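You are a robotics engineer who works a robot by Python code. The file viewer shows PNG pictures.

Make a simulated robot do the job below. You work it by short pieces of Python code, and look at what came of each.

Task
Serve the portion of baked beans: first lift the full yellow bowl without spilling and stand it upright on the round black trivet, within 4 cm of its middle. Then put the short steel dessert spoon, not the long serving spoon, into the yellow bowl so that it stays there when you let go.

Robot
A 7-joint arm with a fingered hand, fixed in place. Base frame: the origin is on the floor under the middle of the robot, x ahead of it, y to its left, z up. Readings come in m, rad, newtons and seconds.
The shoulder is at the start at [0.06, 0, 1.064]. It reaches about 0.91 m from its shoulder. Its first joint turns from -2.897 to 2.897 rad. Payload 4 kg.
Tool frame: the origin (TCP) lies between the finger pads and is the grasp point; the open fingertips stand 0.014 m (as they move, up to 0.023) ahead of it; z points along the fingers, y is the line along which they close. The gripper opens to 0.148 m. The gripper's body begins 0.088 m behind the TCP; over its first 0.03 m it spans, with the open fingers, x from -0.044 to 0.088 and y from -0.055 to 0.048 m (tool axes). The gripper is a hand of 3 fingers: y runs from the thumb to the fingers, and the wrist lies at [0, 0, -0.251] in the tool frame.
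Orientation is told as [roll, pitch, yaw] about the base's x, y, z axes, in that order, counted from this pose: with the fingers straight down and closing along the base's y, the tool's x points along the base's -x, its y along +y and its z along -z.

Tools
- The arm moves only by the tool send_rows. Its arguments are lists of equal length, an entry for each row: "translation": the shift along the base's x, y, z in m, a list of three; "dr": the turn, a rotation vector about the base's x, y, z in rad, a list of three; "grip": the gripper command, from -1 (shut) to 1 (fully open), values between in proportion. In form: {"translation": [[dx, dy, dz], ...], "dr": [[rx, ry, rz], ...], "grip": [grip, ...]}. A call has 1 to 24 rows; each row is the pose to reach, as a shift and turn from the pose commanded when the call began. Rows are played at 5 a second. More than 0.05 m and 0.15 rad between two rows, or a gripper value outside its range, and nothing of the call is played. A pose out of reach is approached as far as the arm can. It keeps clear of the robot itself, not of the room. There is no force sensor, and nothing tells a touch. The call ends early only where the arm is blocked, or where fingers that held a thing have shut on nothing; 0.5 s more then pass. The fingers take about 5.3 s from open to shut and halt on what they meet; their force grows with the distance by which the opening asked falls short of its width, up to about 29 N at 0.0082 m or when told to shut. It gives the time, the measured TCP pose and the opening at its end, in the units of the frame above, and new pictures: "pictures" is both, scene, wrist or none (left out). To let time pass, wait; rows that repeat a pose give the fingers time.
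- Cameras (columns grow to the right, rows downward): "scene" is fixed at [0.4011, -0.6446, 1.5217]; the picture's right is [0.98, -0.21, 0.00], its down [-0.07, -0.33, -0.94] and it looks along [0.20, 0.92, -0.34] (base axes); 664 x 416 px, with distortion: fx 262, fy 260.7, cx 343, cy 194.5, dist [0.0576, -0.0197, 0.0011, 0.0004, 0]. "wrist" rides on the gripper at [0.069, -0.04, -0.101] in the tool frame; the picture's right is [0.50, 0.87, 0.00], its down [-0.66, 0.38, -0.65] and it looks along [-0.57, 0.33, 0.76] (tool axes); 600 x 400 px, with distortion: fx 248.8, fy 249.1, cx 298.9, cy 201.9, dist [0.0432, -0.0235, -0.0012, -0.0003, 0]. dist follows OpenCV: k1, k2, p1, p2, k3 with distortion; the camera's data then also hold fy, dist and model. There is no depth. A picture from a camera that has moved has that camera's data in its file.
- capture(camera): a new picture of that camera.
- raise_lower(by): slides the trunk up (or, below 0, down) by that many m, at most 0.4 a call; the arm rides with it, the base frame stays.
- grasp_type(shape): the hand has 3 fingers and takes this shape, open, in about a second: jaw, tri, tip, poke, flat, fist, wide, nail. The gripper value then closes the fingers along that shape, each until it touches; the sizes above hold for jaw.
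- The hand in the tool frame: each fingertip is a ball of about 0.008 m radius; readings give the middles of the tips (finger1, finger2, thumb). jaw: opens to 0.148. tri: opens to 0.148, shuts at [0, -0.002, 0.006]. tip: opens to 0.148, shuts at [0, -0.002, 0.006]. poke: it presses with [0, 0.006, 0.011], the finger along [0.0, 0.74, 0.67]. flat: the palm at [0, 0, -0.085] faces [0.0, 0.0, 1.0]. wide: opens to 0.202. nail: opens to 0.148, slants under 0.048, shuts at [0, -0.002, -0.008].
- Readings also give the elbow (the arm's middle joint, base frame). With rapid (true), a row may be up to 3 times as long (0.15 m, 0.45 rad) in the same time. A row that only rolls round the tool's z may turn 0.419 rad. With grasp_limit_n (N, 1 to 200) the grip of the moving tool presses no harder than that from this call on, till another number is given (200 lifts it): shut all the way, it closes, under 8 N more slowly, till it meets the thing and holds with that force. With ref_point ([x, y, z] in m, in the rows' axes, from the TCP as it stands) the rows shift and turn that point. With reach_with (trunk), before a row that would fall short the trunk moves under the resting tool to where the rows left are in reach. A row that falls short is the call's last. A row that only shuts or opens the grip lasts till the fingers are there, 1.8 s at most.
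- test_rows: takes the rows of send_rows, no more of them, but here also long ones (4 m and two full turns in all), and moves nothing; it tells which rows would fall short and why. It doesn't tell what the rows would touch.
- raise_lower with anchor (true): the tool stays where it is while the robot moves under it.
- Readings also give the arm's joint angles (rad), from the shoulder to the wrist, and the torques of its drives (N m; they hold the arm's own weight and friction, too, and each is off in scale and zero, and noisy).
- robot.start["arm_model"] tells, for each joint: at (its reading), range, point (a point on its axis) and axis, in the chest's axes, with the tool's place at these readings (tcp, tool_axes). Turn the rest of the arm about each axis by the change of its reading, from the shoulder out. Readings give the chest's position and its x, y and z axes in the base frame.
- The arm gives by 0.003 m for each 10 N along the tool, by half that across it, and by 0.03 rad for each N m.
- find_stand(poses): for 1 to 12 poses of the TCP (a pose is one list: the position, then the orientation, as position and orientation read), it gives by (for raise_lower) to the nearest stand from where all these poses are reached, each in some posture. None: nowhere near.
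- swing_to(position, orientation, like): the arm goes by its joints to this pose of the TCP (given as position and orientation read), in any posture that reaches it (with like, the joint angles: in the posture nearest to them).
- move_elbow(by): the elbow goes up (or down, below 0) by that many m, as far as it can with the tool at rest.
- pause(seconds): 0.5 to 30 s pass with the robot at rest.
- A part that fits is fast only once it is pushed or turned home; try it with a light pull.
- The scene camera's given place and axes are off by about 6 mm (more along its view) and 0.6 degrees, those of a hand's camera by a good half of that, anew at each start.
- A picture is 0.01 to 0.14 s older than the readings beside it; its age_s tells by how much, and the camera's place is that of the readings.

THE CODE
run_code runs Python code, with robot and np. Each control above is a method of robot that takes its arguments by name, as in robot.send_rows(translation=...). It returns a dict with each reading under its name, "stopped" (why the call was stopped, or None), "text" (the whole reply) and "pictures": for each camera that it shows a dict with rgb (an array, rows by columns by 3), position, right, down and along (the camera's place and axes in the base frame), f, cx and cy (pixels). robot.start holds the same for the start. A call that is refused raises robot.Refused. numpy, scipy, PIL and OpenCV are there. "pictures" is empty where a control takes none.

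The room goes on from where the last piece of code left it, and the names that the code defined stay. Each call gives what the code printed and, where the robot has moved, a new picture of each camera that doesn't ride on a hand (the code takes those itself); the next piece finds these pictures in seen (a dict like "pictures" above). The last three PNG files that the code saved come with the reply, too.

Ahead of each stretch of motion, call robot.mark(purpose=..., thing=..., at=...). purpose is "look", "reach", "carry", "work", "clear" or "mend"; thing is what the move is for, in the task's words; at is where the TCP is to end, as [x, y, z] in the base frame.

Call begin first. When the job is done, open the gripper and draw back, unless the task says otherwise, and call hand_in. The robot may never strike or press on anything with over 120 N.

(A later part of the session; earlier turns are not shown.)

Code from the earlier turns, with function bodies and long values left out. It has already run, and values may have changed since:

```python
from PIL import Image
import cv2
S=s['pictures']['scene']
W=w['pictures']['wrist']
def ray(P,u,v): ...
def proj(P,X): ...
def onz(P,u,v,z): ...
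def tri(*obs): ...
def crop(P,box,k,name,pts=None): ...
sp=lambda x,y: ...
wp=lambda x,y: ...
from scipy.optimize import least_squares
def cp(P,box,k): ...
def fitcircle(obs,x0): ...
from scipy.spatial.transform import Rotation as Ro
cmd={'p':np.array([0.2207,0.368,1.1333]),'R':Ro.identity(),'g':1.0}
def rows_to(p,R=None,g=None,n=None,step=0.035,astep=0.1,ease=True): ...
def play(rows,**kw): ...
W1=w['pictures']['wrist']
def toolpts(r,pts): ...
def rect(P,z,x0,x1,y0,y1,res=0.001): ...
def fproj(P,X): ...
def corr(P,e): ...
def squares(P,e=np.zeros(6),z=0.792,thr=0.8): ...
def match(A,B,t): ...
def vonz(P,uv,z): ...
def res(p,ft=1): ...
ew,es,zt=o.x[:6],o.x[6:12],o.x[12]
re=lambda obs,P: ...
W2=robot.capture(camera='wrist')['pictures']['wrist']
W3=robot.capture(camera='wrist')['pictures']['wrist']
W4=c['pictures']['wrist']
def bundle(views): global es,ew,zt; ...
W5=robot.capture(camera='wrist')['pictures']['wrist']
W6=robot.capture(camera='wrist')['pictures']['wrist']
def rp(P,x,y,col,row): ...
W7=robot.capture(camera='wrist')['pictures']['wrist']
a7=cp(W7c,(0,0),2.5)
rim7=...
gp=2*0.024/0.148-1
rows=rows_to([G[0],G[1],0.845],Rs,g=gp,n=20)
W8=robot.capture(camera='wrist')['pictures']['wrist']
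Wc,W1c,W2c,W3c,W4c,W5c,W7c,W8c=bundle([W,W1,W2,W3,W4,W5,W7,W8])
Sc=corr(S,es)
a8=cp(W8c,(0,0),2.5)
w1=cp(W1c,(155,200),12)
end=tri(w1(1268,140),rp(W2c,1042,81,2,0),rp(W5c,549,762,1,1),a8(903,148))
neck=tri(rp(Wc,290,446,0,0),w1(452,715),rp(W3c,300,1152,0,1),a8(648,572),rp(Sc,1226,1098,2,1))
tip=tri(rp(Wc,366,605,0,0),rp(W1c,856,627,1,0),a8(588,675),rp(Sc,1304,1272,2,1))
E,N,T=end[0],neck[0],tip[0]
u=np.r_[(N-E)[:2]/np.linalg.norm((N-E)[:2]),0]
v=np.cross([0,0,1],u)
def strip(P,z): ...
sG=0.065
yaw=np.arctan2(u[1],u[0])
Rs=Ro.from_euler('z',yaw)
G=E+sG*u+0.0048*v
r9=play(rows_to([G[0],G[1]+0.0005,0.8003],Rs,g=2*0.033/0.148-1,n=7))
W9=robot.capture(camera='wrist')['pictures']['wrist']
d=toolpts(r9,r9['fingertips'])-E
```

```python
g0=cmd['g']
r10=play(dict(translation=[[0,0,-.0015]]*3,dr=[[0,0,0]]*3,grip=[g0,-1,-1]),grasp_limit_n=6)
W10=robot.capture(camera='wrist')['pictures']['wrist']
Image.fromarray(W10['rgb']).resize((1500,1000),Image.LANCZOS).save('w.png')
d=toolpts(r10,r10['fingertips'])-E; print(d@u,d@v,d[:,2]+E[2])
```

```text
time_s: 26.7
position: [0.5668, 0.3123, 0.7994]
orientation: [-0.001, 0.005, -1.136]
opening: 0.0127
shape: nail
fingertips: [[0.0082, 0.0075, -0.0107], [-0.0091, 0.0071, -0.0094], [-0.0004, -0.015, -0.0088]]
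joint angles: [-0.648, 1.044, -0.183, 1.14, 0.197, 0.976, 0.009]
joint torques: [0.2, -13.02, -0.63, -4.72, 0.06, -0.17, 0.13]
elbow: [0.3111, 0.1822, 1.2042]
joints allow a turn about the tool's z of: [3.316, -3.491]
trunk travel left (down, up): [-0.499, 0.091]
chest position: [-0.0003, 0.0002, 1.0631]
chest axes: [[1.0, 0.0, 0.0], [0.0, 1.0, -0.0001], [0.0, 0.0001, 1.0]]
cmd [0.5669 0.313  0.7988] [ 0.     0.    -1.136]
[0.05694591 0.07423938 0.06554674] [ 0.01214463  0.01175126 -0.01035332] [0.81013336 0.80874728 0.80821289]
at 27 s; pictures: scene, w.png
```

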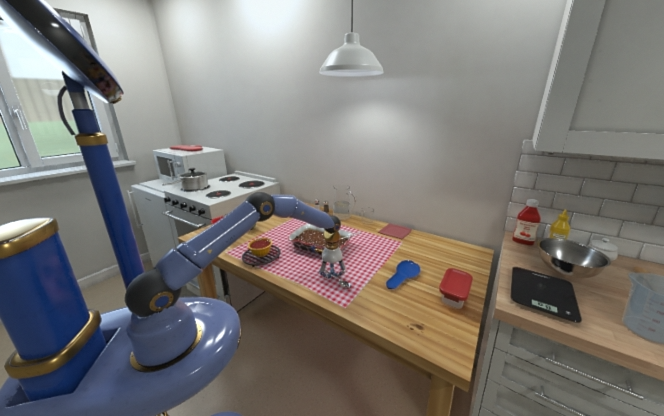

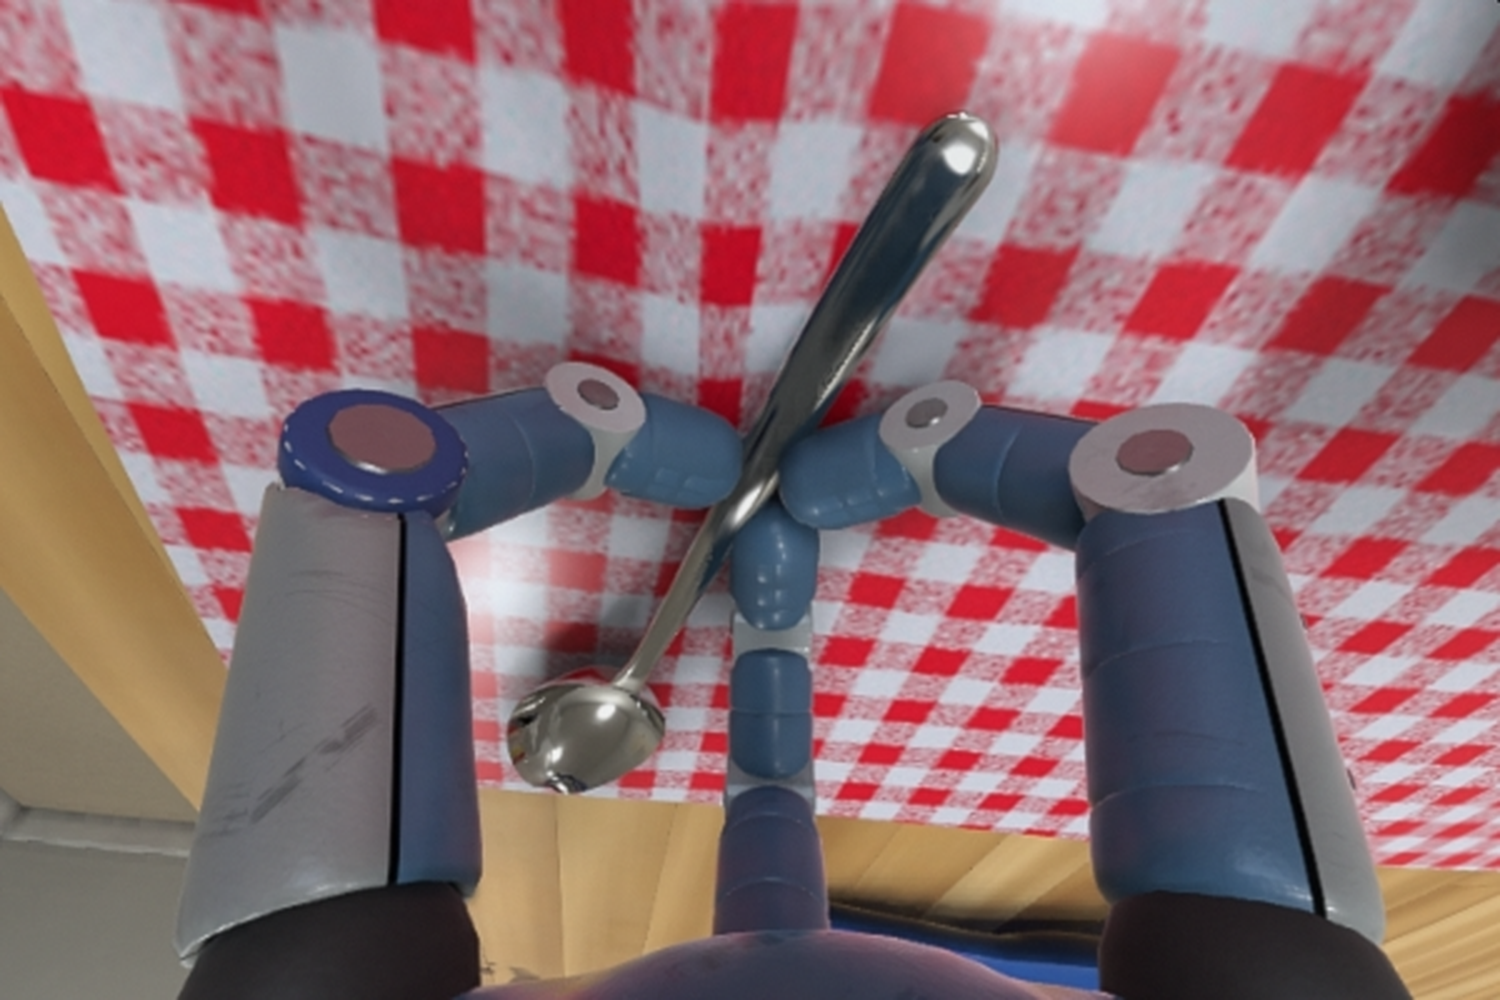

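```python
robot.mark(purpose='carry',thing='short steel dessert spoon',at=[0.567,0.313,0.823])
r11=play(dict(translation=[[0,0,.006*k] for k in range(1,5)],dr=[[0,0,0]]*4,grip=[-1]*4))
W11=robot.capture(camera='wrist')['pictures']['wrist'];S11=robot.capture(camera='scene')['pictures']['scene']
Image.fromarray(W11['rgb']).resize((1500,1000),Image.LANCZOS).save('w.png')
crop(S11,(285,230,385,315),11,'s.png')
```

```text
time_s: 28.0
position: [0.5659, 0.314, 0.8223]
orientation: [0.0, 0.005, -1.136]
opening: 0.0088
shape: nail
fingertips: [[0.0075, 0.0058, -0.0103], [-0.0067, 0.0062, -0.0089], [0.0002, -0.0125, -0.0086]]
joint angles: [-0.649, 1.007, -0.185, 1.134, 0.19, 1.016, 0.014]
joint torques: [0.15, -13.42, -0.42, -4.89, 0.16, -0.04, 0.11]
elbow: [0.3078, 0.1778, 1.2143]
joints allow a turn about the tool's z of: [3.316, -3.491]
trunk travel left (down, up): [-0.499, 0.091]
chest position: [-0.0002, 0.0003, 1.0631]
chest axes: [[1.0, 0.0, -0.0001], [0.0, 1.0, -0.0002], [0.0001, 0.0002, 1.0]]
cmd [0.5669 0.313  0.8228] [ 0.     0.    -1.136]
at 28 s; pictures: scene, w.png, s.png
```

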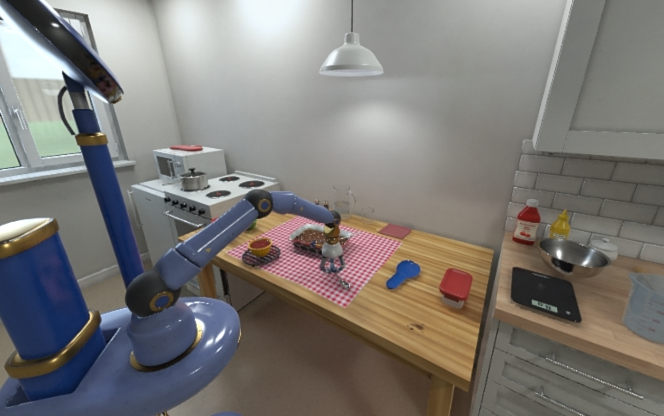

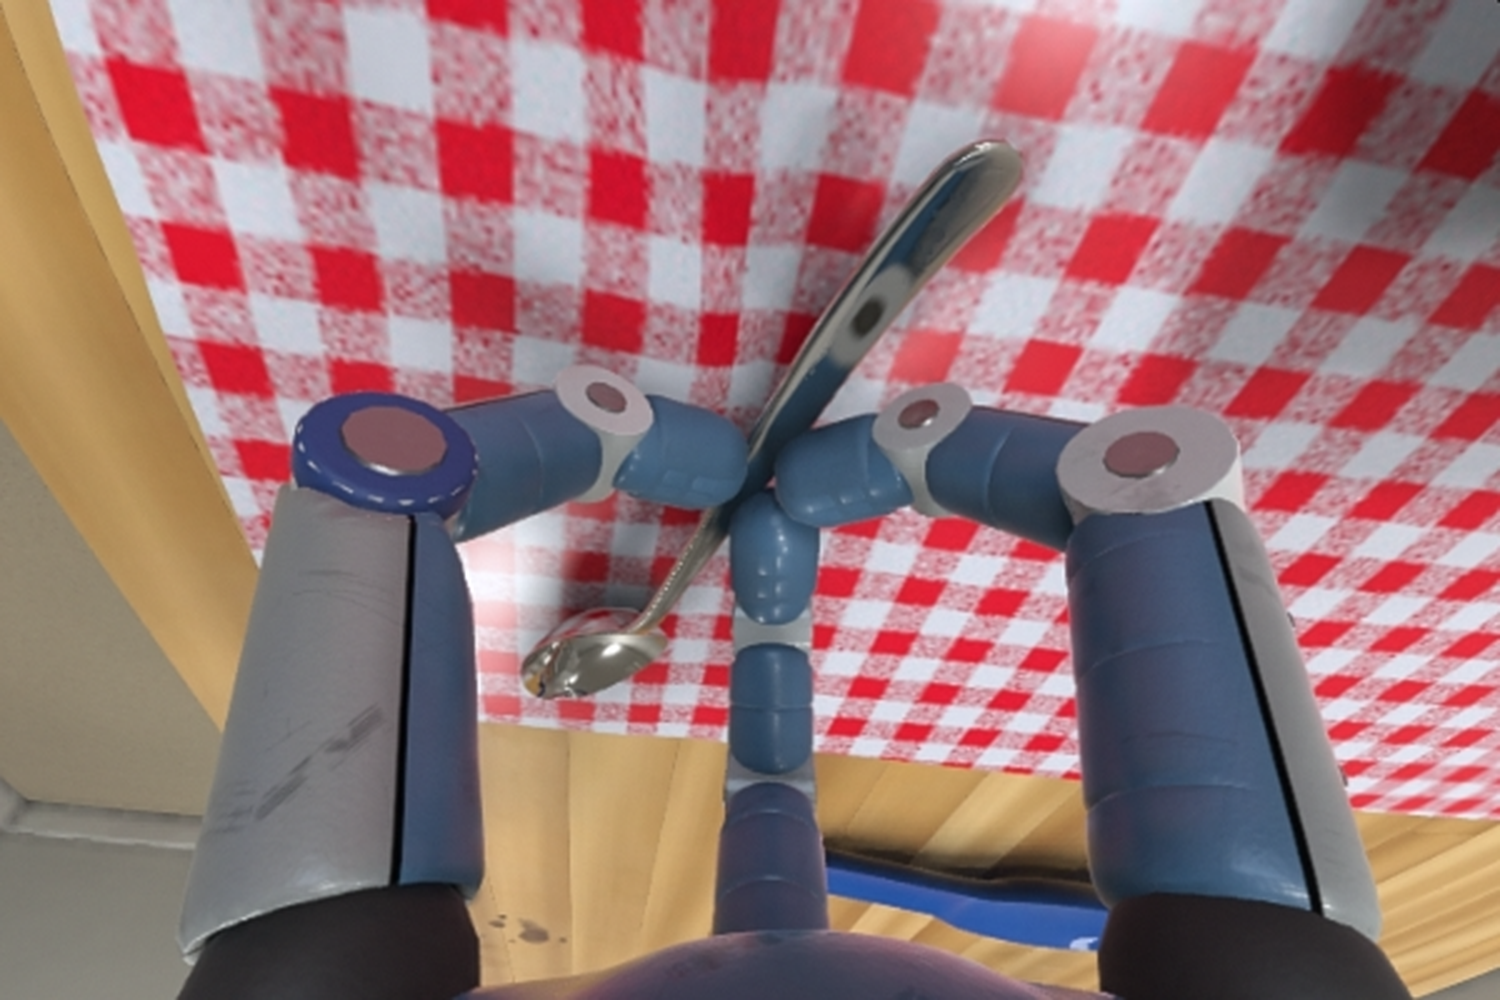

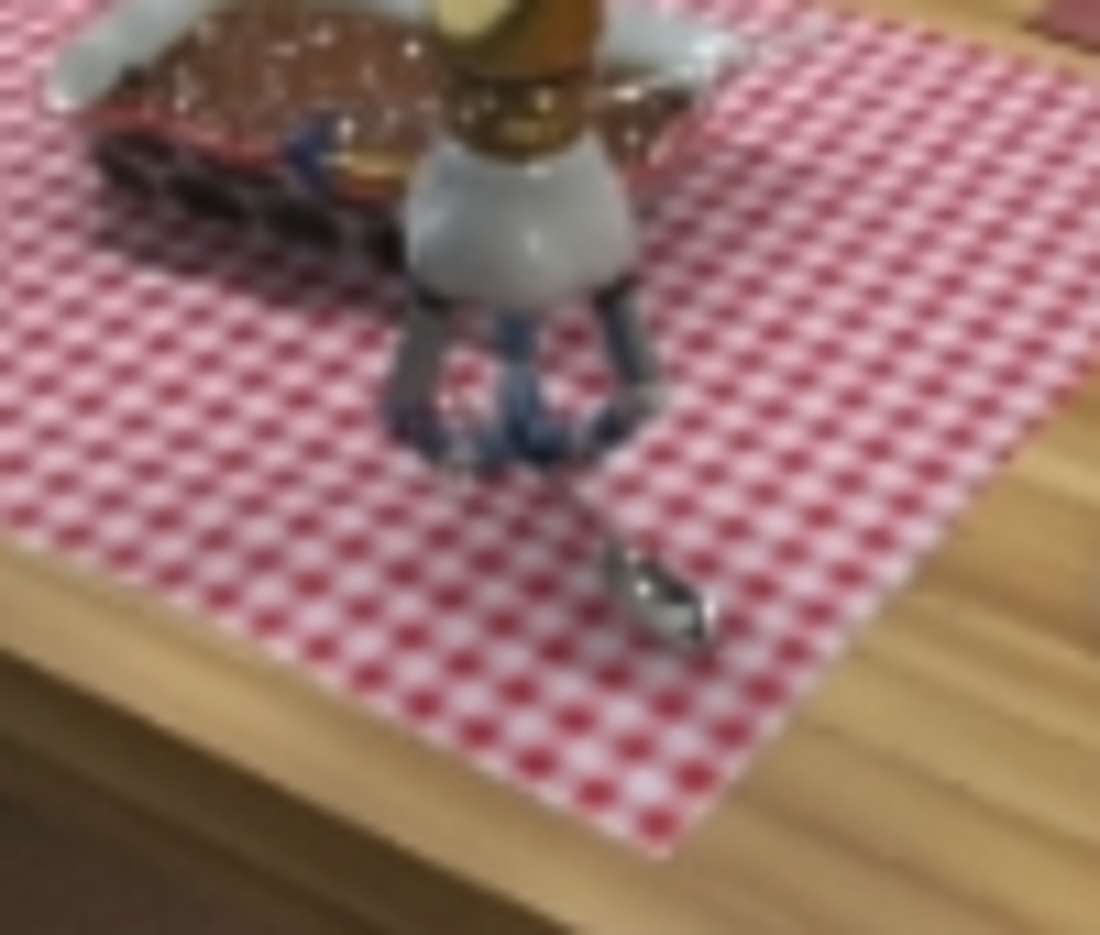

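```python
W11c=corr(W11,ew); W9c=corr(W9,ew)
# spoon model in its own frame (s along handle, t across, h up), origin at handle end on cloth level
ss=np.array([0,.005,.02,.04,.06,.072,.09,.11,.1267]); hh=np.array([.801,.8013,.8017,.803,.8056,.808,.8112,.814,.815])-.8
ww=np.array([.002,.0055,.0057,.0055,.0048,.004,.0033,.0026,.0025])
th=np.linspace(0,2*np.pi,24,endpoint=False)
head=np.stack([.157+.0302*np.cos(th),.0193*np.sin(th)*(1-.15*np.cos(th)),.0135+0*th],1)
M=np.vstack([np.stack([ss,ww,hh],1),np.stack([ss,-ww,hh],1),head])
B=np.stack([u,v,[0,0,1]],1); O=np.r_[E[:2],.8]; g0=np.array([.065,0,.0066])
def pose(p,X): return O+(B@((Ro.from_rotvec(p[3:]).apply(X-g0)+g0+p[:3]).T)).T
crop(W9,(180,30,430,330),4,'a.png',fproj(W9c,pose(np.zeros(6),M)))
crop(W11,(195,215,305,295),12,'b.png')
crop(W11,(260,45,420,225),6,'c.png')
```

```text
at 28 s; pictures: a.png, b.png, c.png
```

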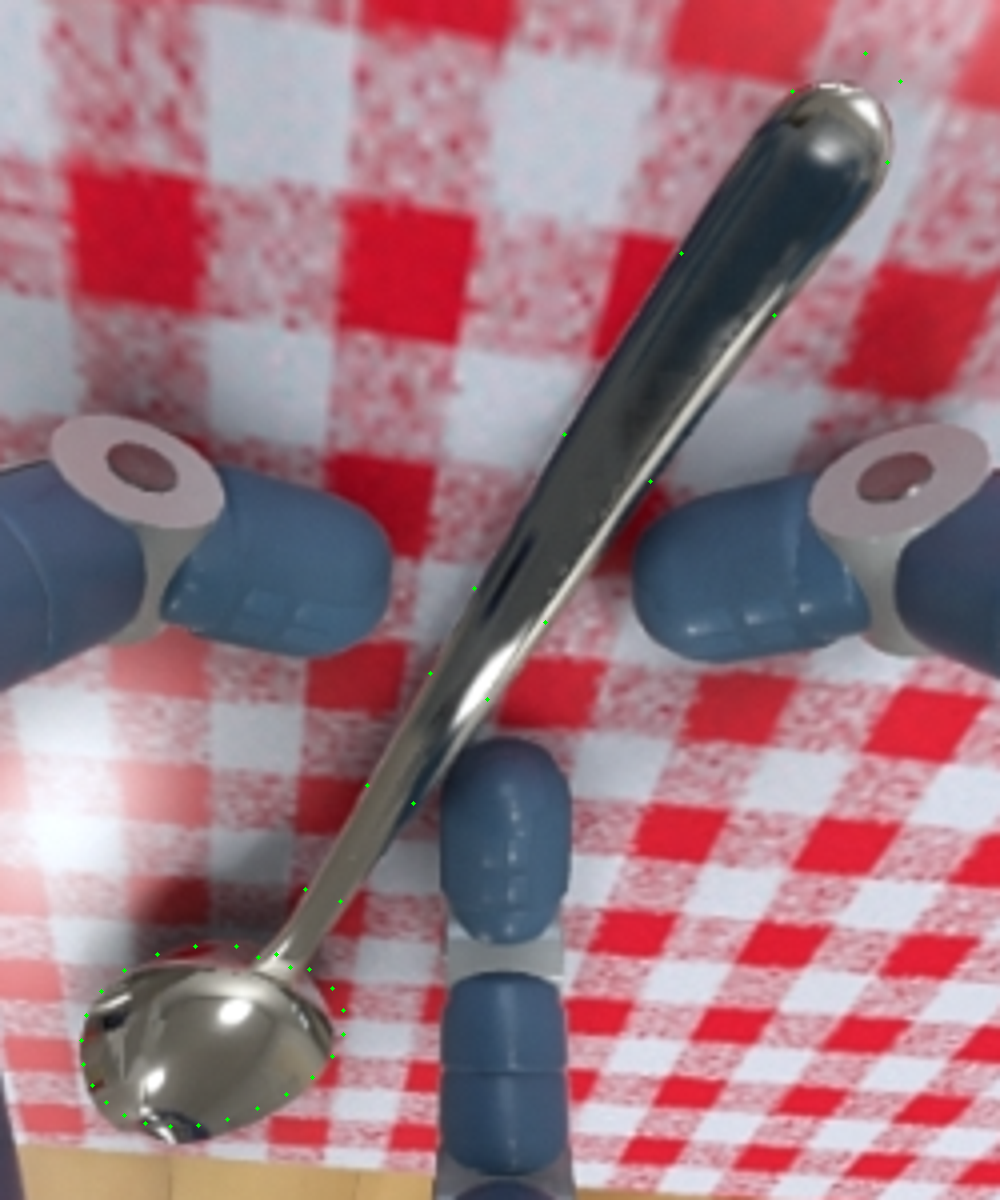

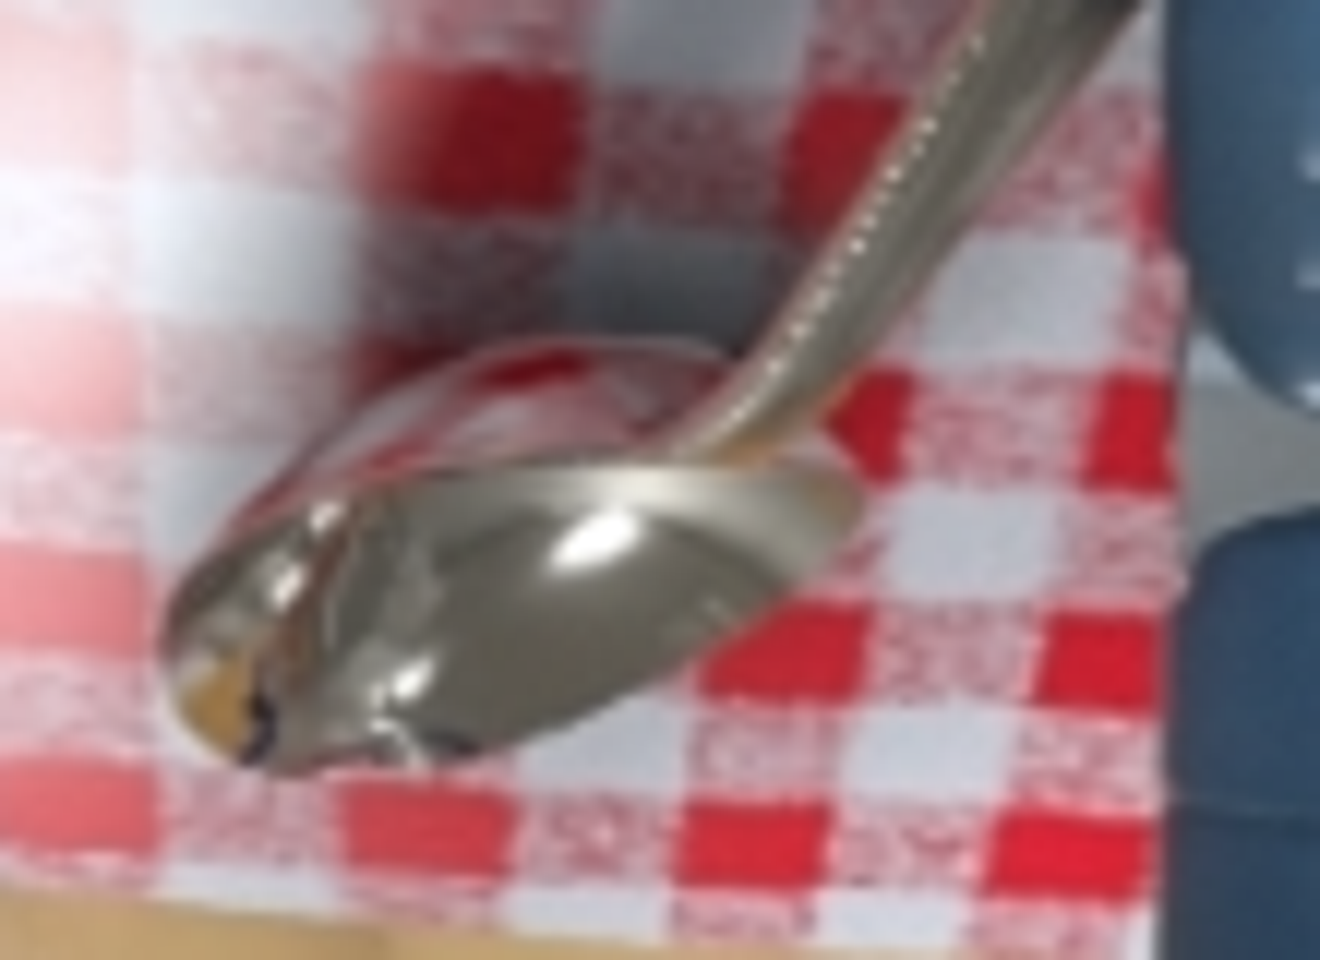

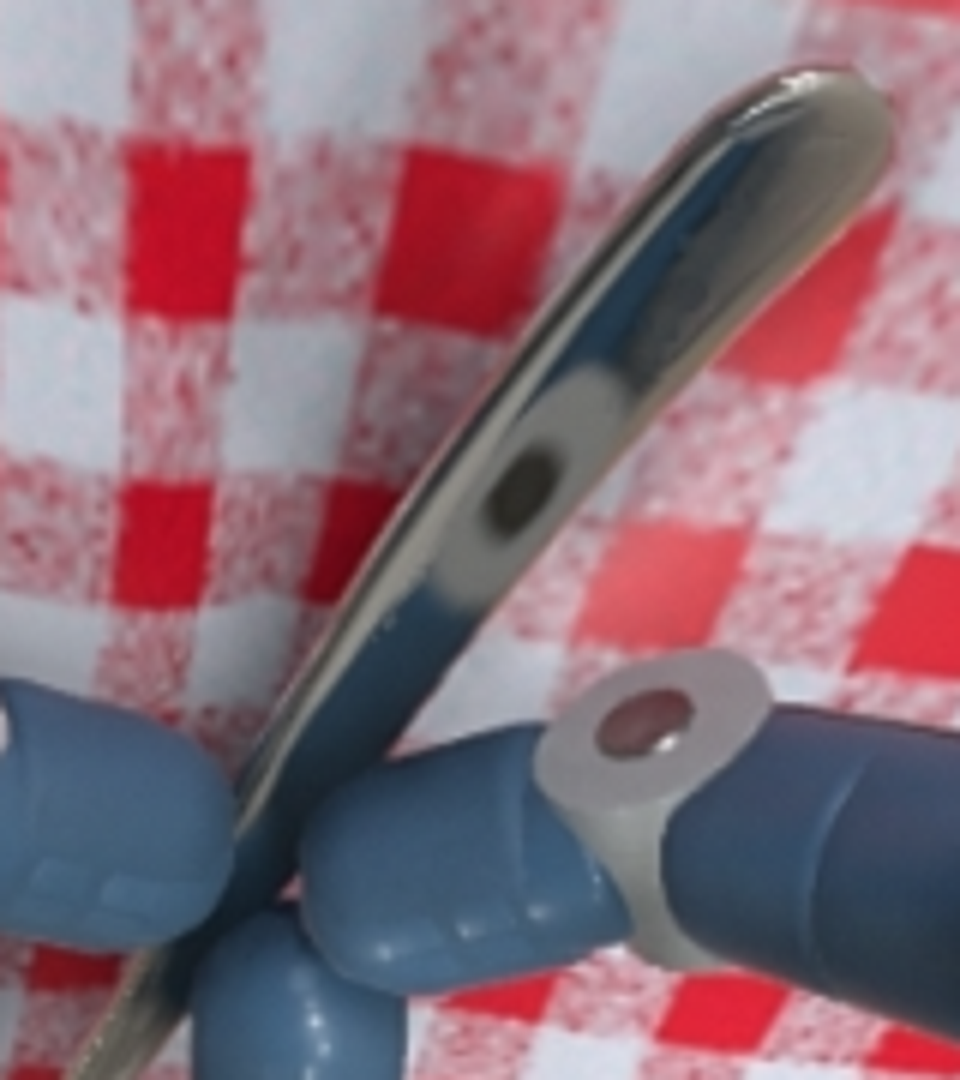

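```python
ss[0]=.002; ss[1]=.006
sd=np.linspace(.002,.1267,120); hd=np.interp(sd,ss,hh); wd=np.interp(sd,ss,ww)
Lm=np.stack([sd,-wd,hd],1); Rm=np.stack([sd,wd,hd],1)
th=np.linspace(0,2*np.pi,200); head=np.stack([.158+.0302*np.cos(th),.0193*np.sin(th)*(1-.15*np.cos(th)),.0148+0*th],1)
def dcurve(C,q):
    A=C[:-1];D=C[1:]-A; t=np.clip(((q-A)*D).sum(1)/((D*D).sum(1)+1e-12),0,1); return np.min(np.linalg.norm(A+t[:,None]*D-q,axis=1))
def fitspoon(P,hp,lp,rp_,ep,p0):
    def res(p):
        H,L,R=[fproj(P,pose(p,X)) for X in (head,Lm,Rm)]
        return np.r_[[dcurve(H,q) for q in hp],[dcurve(L,q) for q in lp],[dcurve(R,q) for q in rp_],fproj(P,pose(p,np.array([[.002,0,.001]])))[0]-ep,(p[:3]-p0[:3])/.004]
    o=least_squares(res,p0,x_scale=[.001]*3+[.02]*3); print(o.x[:3].round(4),np.degrees(o.x[3:]).round(1),np.abs(o.fun).max().round(1)); return o.x
b=lambda x,y:np.array(cp(0,(195,215),12)(x,y)[1:]); c=lambda x,y:np.array(cp(0,(260,45),6)(x,y)[1:])
p11=fitspoon(W11c,[b(*q) for q in [(165,660),(230,550),(400,480),(600,455),(800,455),(865,495),(760,615),(580,715),(420,765),(260,772)]],
  [c(715,110),c(560,290),c(410,490),c(280,700),b(880,180),b(770,335)],[c(860,205),c(690,360),c(520,570),c(400,735),b(1020,145),b(860,370)],c(860,75),np.array([0,0,.022,-.5,.1,0]))
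X=pose(p11,head); print(X[:,2].min(),X[0],pose(p11,np.array([[.155,0,0.]])))
crop(W11,(180,30,430,330),4,'a.png',fproj(W11c,pose(p11,np.vstack([head[::6],Lm[::8],Rm[::8]]))))
crop(S11,(305,250,365,300),18,'s.png',fproj(Sc,pose(p11,np.vstack([head[::8],Lm[::12]]))))
```

```text
[-0.0022 -0.0003  0.0224] [-19.5  12.5   1.9] 2.7
0.807517526204616 [0.61462744 0.20260467 0.80957728] [[0.59536607 0.23276964 0.80322473]]
at 28 s; pictures: a.png, s.png
```

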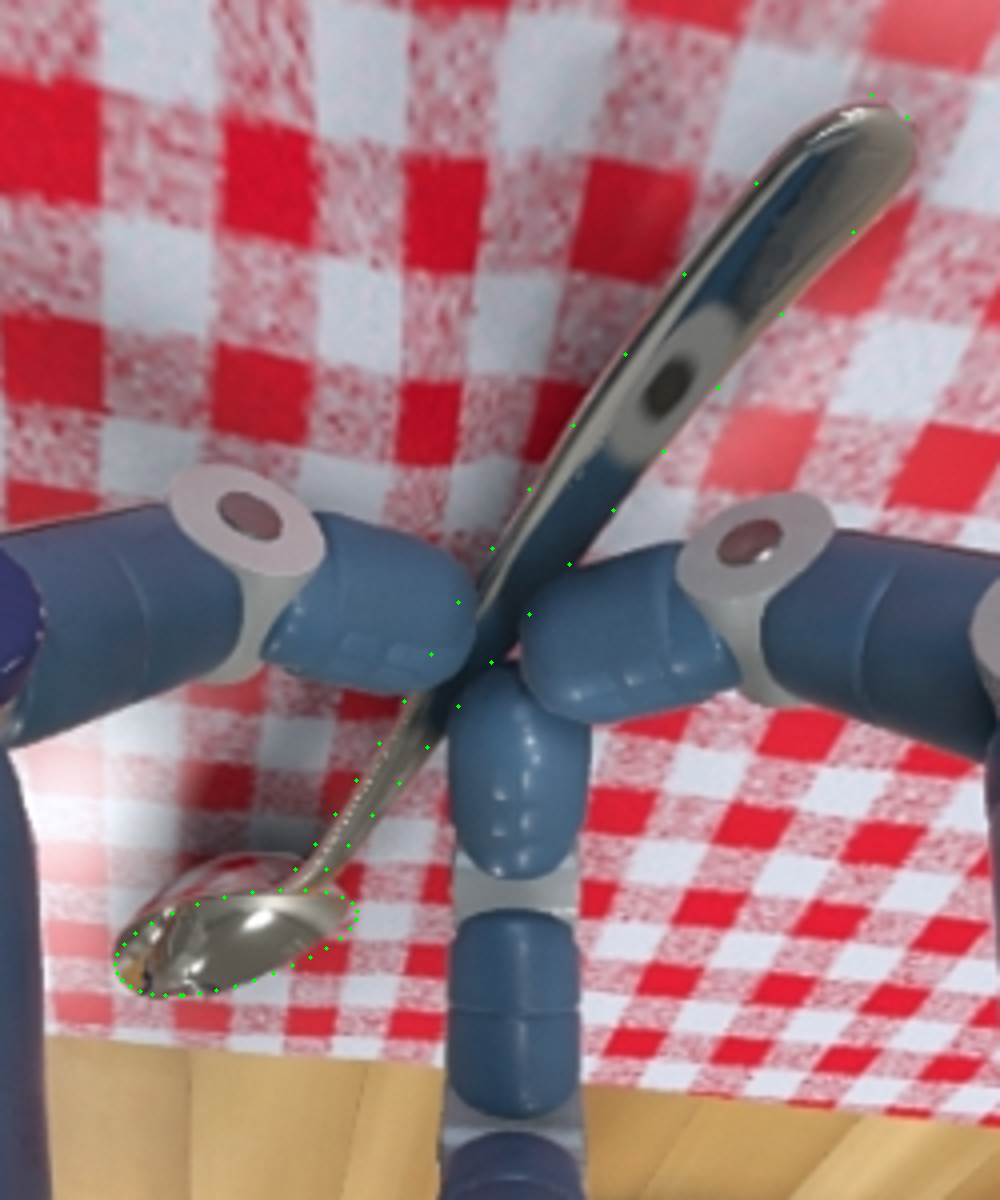

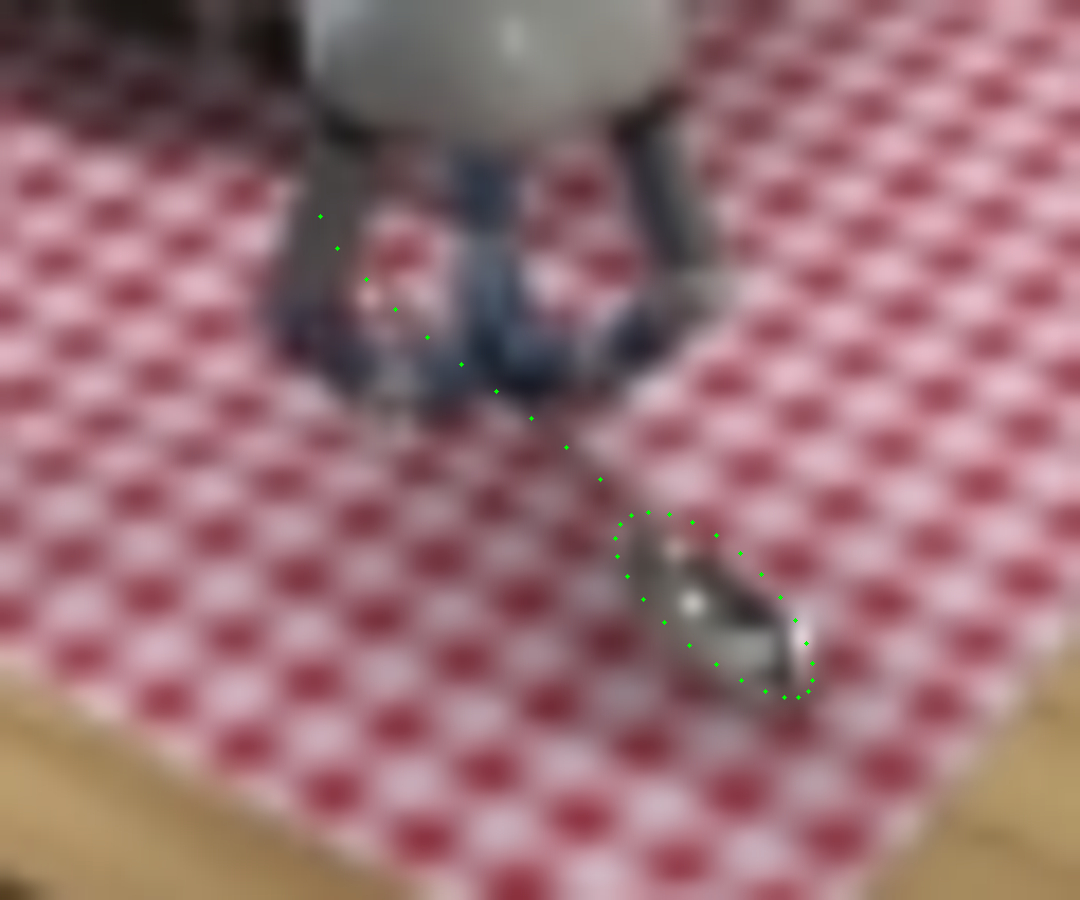

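```python
robot.mark(purpose='carry',thing='short steel dessert spoon',at=[0.567,0.313,0.839])
r12=play(dict(translation=[[0,0,z] for z in (.001,.004,.010,.016)],dr=[[0,0,0]]*4,grip=[-1]*4),grasp_limit_n=11)
W12=robot.capture(camera='wrist')['pictures']['wrist'];S12=robot.capture(camera='scene')['pictures']['scene']
Image.fromarray(W12['rgb']).resize((1500,1000),Image.LANCZOS).save('w.png')
crop(S12,(285,230,385,315),11,'s.png')
```

```text
time_s: 29.1
position: [0.5678, 0.3119, 0.8379]
orientation: [0.0, 0.005, -1.136]
opening: 0.0072
shape: nail
fingertips: [[0.0069, 0.0072, -0.0091], [-0.0069, 0.0069, -0.0089], [0.0, -0.0115, -0.0086]]
joint angles: [-0.648, 0.981, -0.187, 1.133, 0.187, 1.044, 0.016]
joint torques: [-0.01, -13.06, -0.5, -5.05, 0.11, 0.0, 0.15]
elbow: [0.303, 0.1732, 1.2222]
joints allow a turn about the tool's z of: [3.316, -3.491]
trunk travel left (down, up): [-0.499, 0.091]
chest position: [-0.0002, 0.0003, 1.0631]
chest axes: [[1.0, 0.0, -0.0001], [0.0, 1.0, -0.0001], [0.0001, 0.0001, 1.0]]
cmd [0.5669 0.313  0.8388] [ 0.     0.    -1.136]
at 29 s; pictures: scene, w.png, s.png
```

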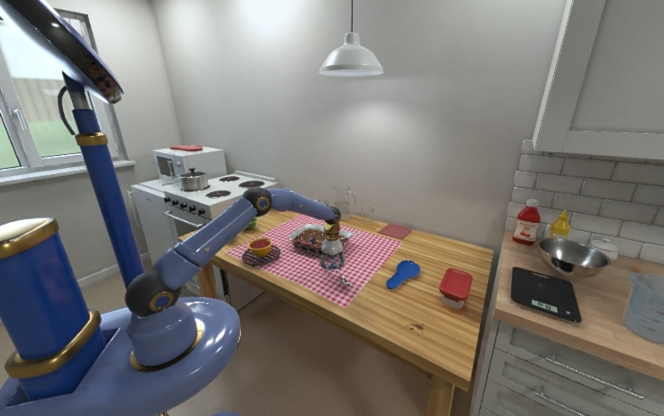

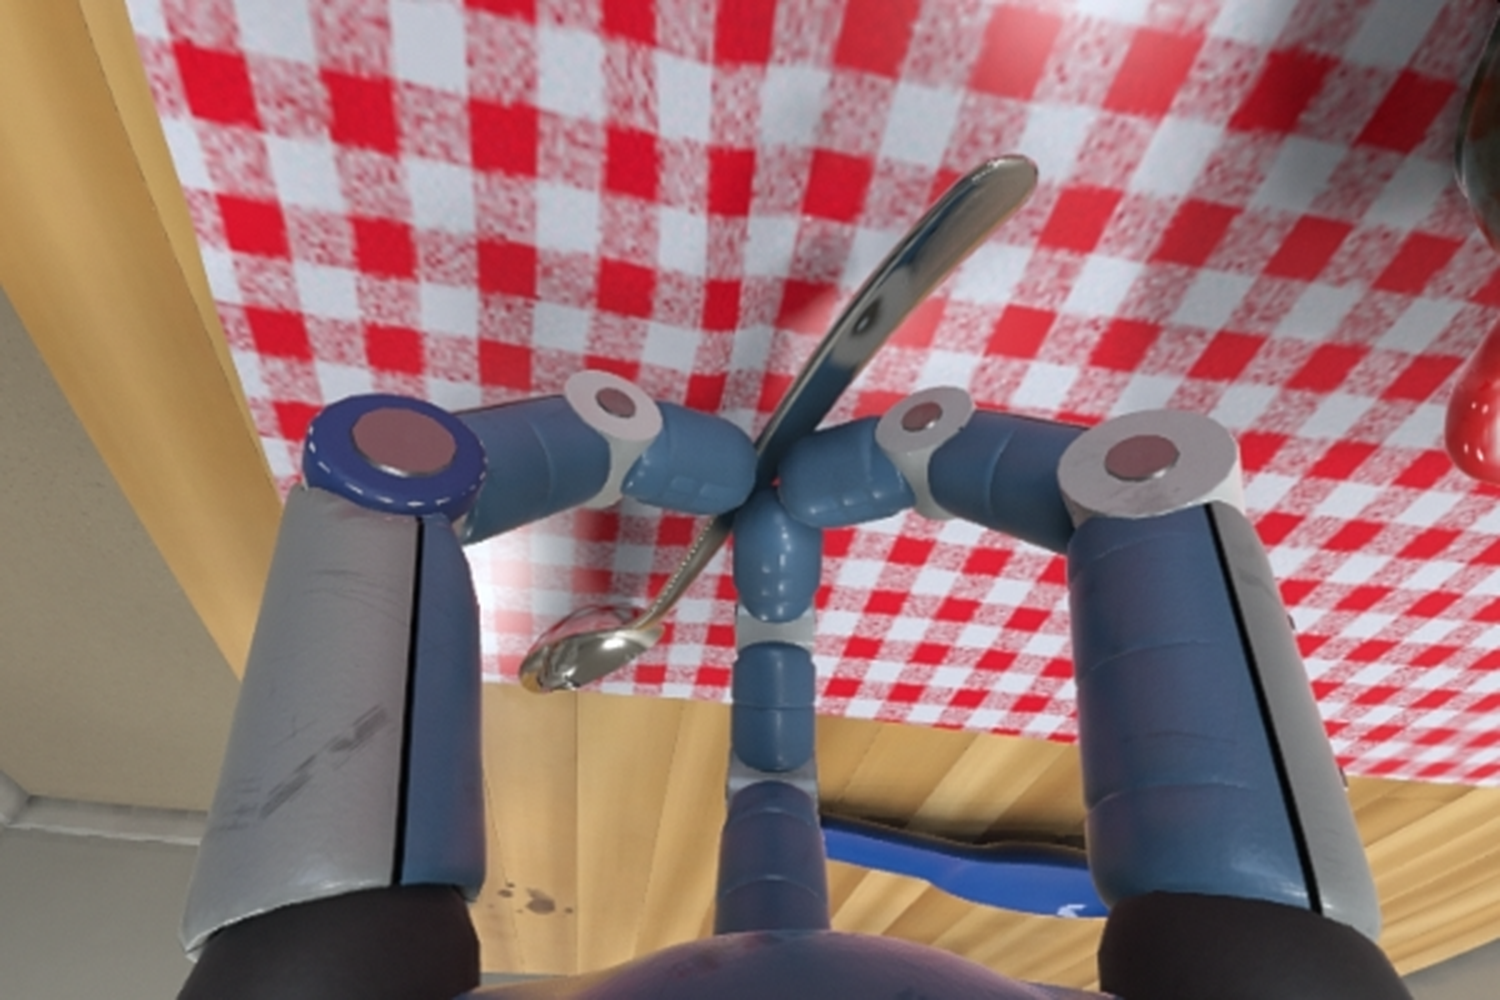

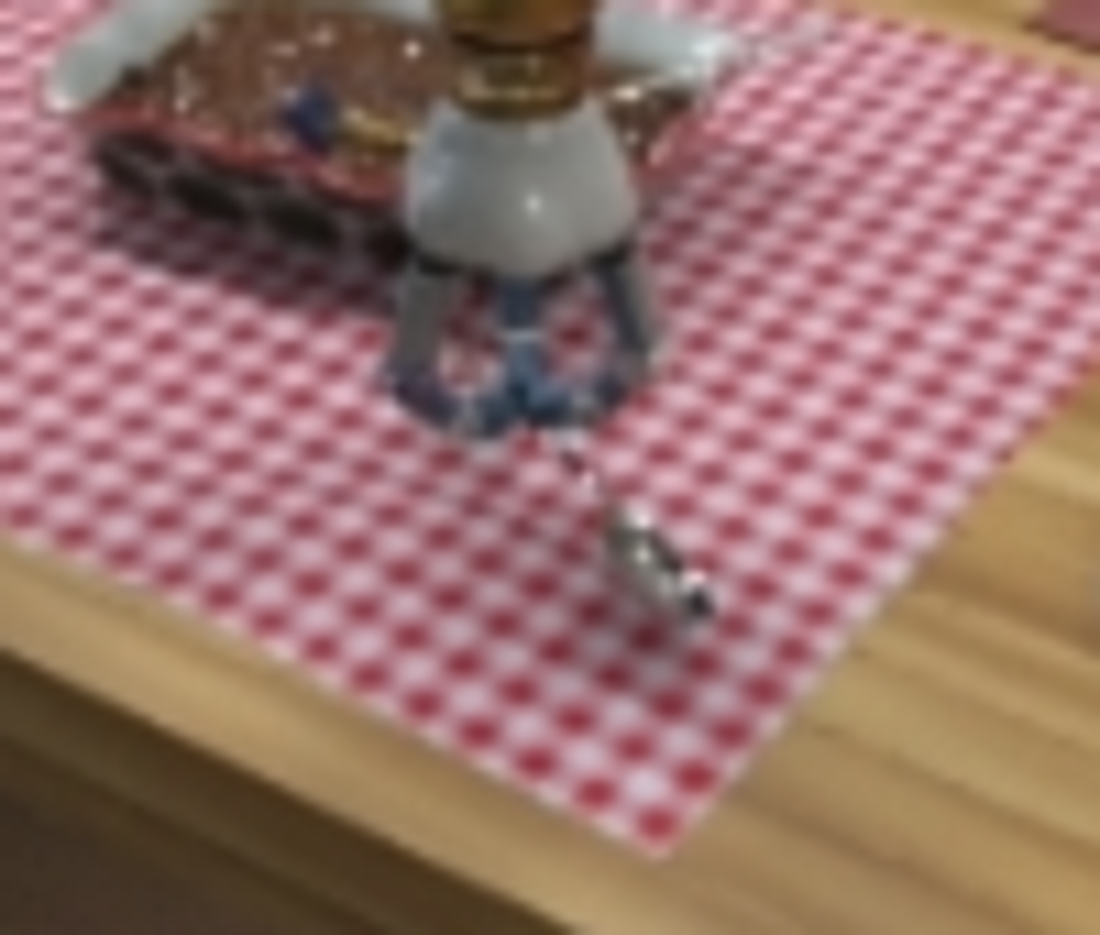

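```python
W12c=corr(W12,ew)
crop(W12,(195,215,305,295),12,'b.png')
crop(W12,(260,45,420,225),6,'c.png')
crop(W,(530,50,600,145),10,'t.png')
```

```text
at 29 s; pictures: b.png, c.png, t.png
```

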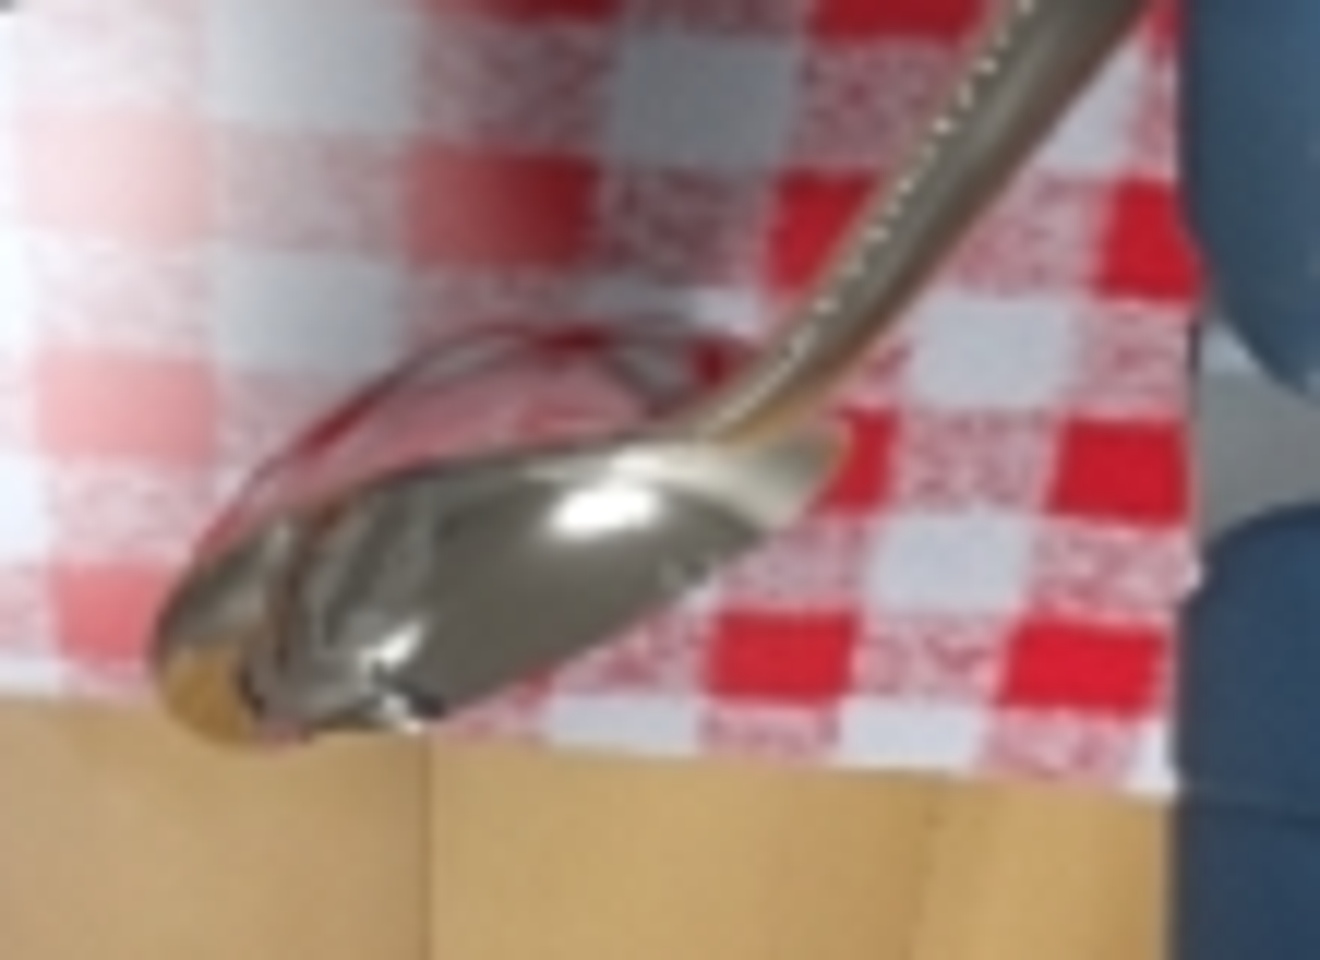

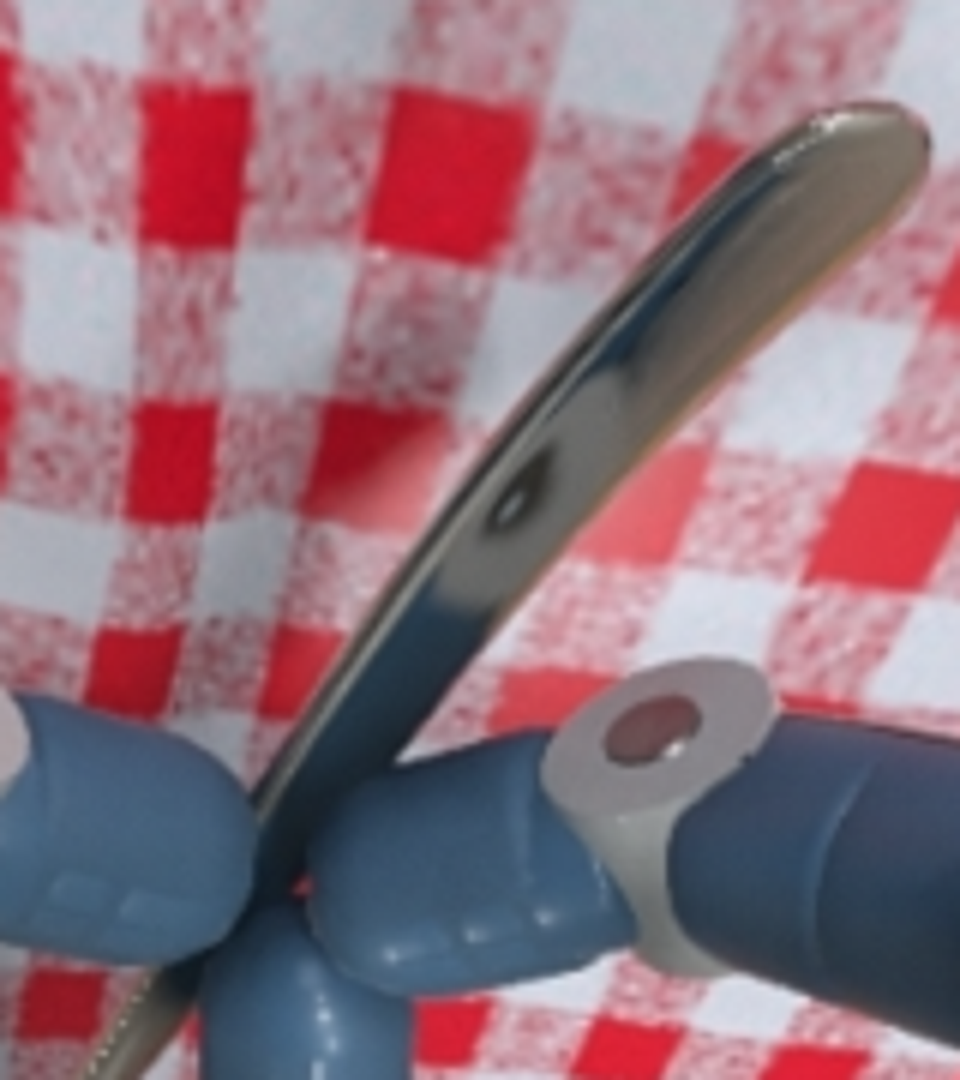

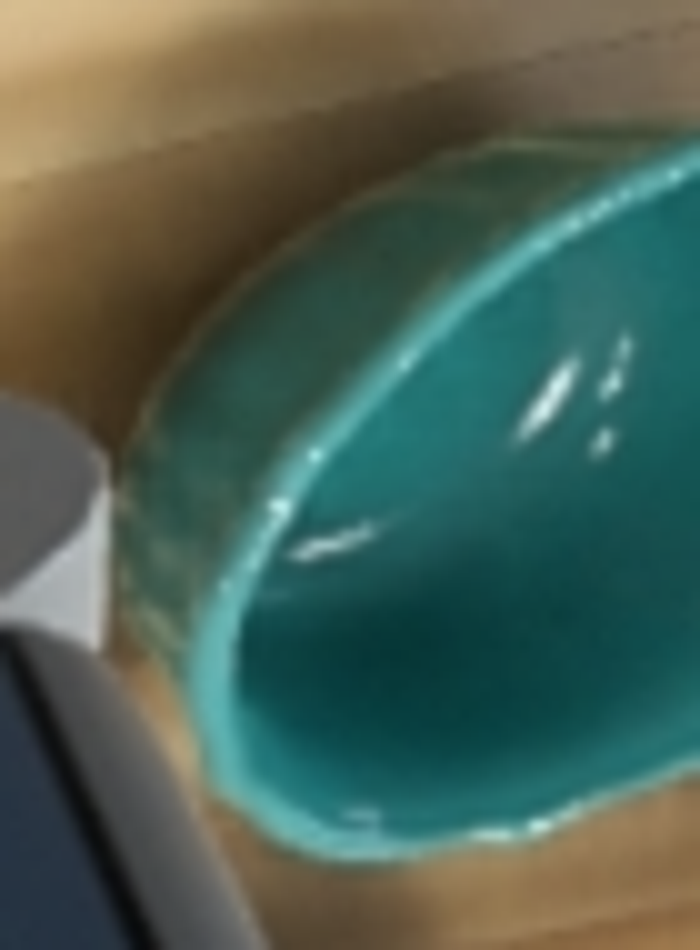

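```python
p12=fitspoon(W12c,[b(*q) for q in [(155,660),(220,555),(400,468),(600,437),(800,420),(845,440),(760,540),(580,650),(420,728),(260,745)]],
  [c(740,165),c(560,350),c(410,555),c(280,770),b(890,180),b(770,335)],[c(880,220),c(690,410),c(530,590),c(410,745),b(1030,130),b(860,350)],c(905,112),p11+[0,0,.015,0,0,0])
def spoon_in_hand(p,r):
    Rt=Ro.from_euler('xyz',r['orientation']); Rsp=Ro.from_matrix(B)*Ro.from_rotvec(p[3:])
    return Rt.inv()*Rsp, Rt.inv().apply(pose(p,g0[None])[0]-r['position'])
Rh,ph=spoon_in_hand(p12,r12)
BC=np.array([.254,.5382,.816])
prof=np.array([(0,.006),(.026,.006),(.034,.013),(.040,.025),(.045,.044),(.050,.054),(.054,.058),(.057,.055),(.05,.043)])
shell=np.vstack([np.stack([.158+k*.0302*np.cos(th[::8]),k*.0193*np.sin(th[::8])*(1-.15*np.cos(th[::8])),.0148*k*k+0*th[::8]],1) for k in (.1,.4,.6,.8,1)])
hand=np.stack([sd,0*sd,hd-.0015],1)
def clear(X):
    Y=X-BC; q=np.stack([np.hypot(Y[:,0],Y[:,1]),Y[:,2]],1)
    return min(dcurve(prof,k)*(1 if (k[0]>.057 or k[1]>np.interp(k[0],prof[:8,0],prof[:8,1])) else -1) for k in q)
def plan(pitch,roll=0,cl_head=.004,cl_handle=.003,Bd=B):
    Rsp=Ro.from_matrix(Bd)*Ro.from_euler('xy',[roll,pitch],degrees=True)
    def place(x): return BC+x[0]*Bd[:,0]+[0,0,x[1]]-Rsp.apply(np.array([.158,0,.012])-g0)
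    f=lambda x:[clear(place(x)+Rsp.apply(shell-g0))-cl_head,clear(place(x)+Rsp.apply(hand-g0))-cl_handle]
    o=least_squares(f,[.005,.035],x_scale=.001); g=place(o.x)
    Rt=Rsp*Rh.inv(); return g-Rt.apply(ph),Rt,g,Rsp
for pitch in (20,25,30,35,40,45,50):
    tcp,Rt,g,Rsp=plan(pitch,0,0,0); tipp=g+Rsp.apply(np.array([.188,0,.0148])-g0)-BC
    com=[g+Rsp.apply(np.array([s_,0,.007])-g0)-BC for s_ in (.10,.115)]
    print(pitch,'tip',(tipp@B).round(3),'grasp',((g-BC)@B).round(3),'com',[(k@B)[[0,2]].round(4) for k in com],Rt.as_euler('xyz').round(2))
```

```text
[-0.0024  0.0011  0.0362] [-24.8  13.    0.6] 3.0
20 tip [0.038 0.    0.022] grasp [-0.08   0.     0.056] com [array([-0.0471,  0.0448]), array([-0.033 ,  0.0397])] [ 0.42  0.14 -1.19]
25 tip [ 0.038 -0.     0.021] grasp [-0.077 -0.     0.065] com [array([-0.0455,  0.0507]), array([-0.0319,  0.0444])] [ 0.42  0.22 -1.19]
30 tip [0.034 0.    0.013] grasp [-0.077  0.     0.067] com [array([-0.0463,  0.0503]), array([-0.0333,  0.0428])] [ 0.41  0.31 -1.19]
35 tip [ 0.027 -0.     0.007] grasp [-0.079 -0.     0.071] com [array([-0.0498,  0.0511]), array([-0.0375,  0.0425])] [ 0.41  0.4  -1.2 ]
40 tip [ 0.012 -0.     0.006] grasp [-0.087 -0.     0.079] com [array([-0.0602,  0.0569]), array([-0.0487,  0.0473])] [ 0.4   0.48 -1.2 ]
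45 tip [0.001 0.    0.006] grasp [-0.092  0.     0.087] com [array([-0.0669,  0.0629]), array([-0.0563,  0.0522])] [ 0.39  0.57 -1.2 ]
50 tip [-0.006  0.     0.005] grasp [-0.091  0.     0.094] com [array([-0.0682,  0.0675]), array([-0.0586,  0.056 ])] [ 0.39  0.66 -1.21]
at 29 s; pictures: none, as the robot has not moved
```

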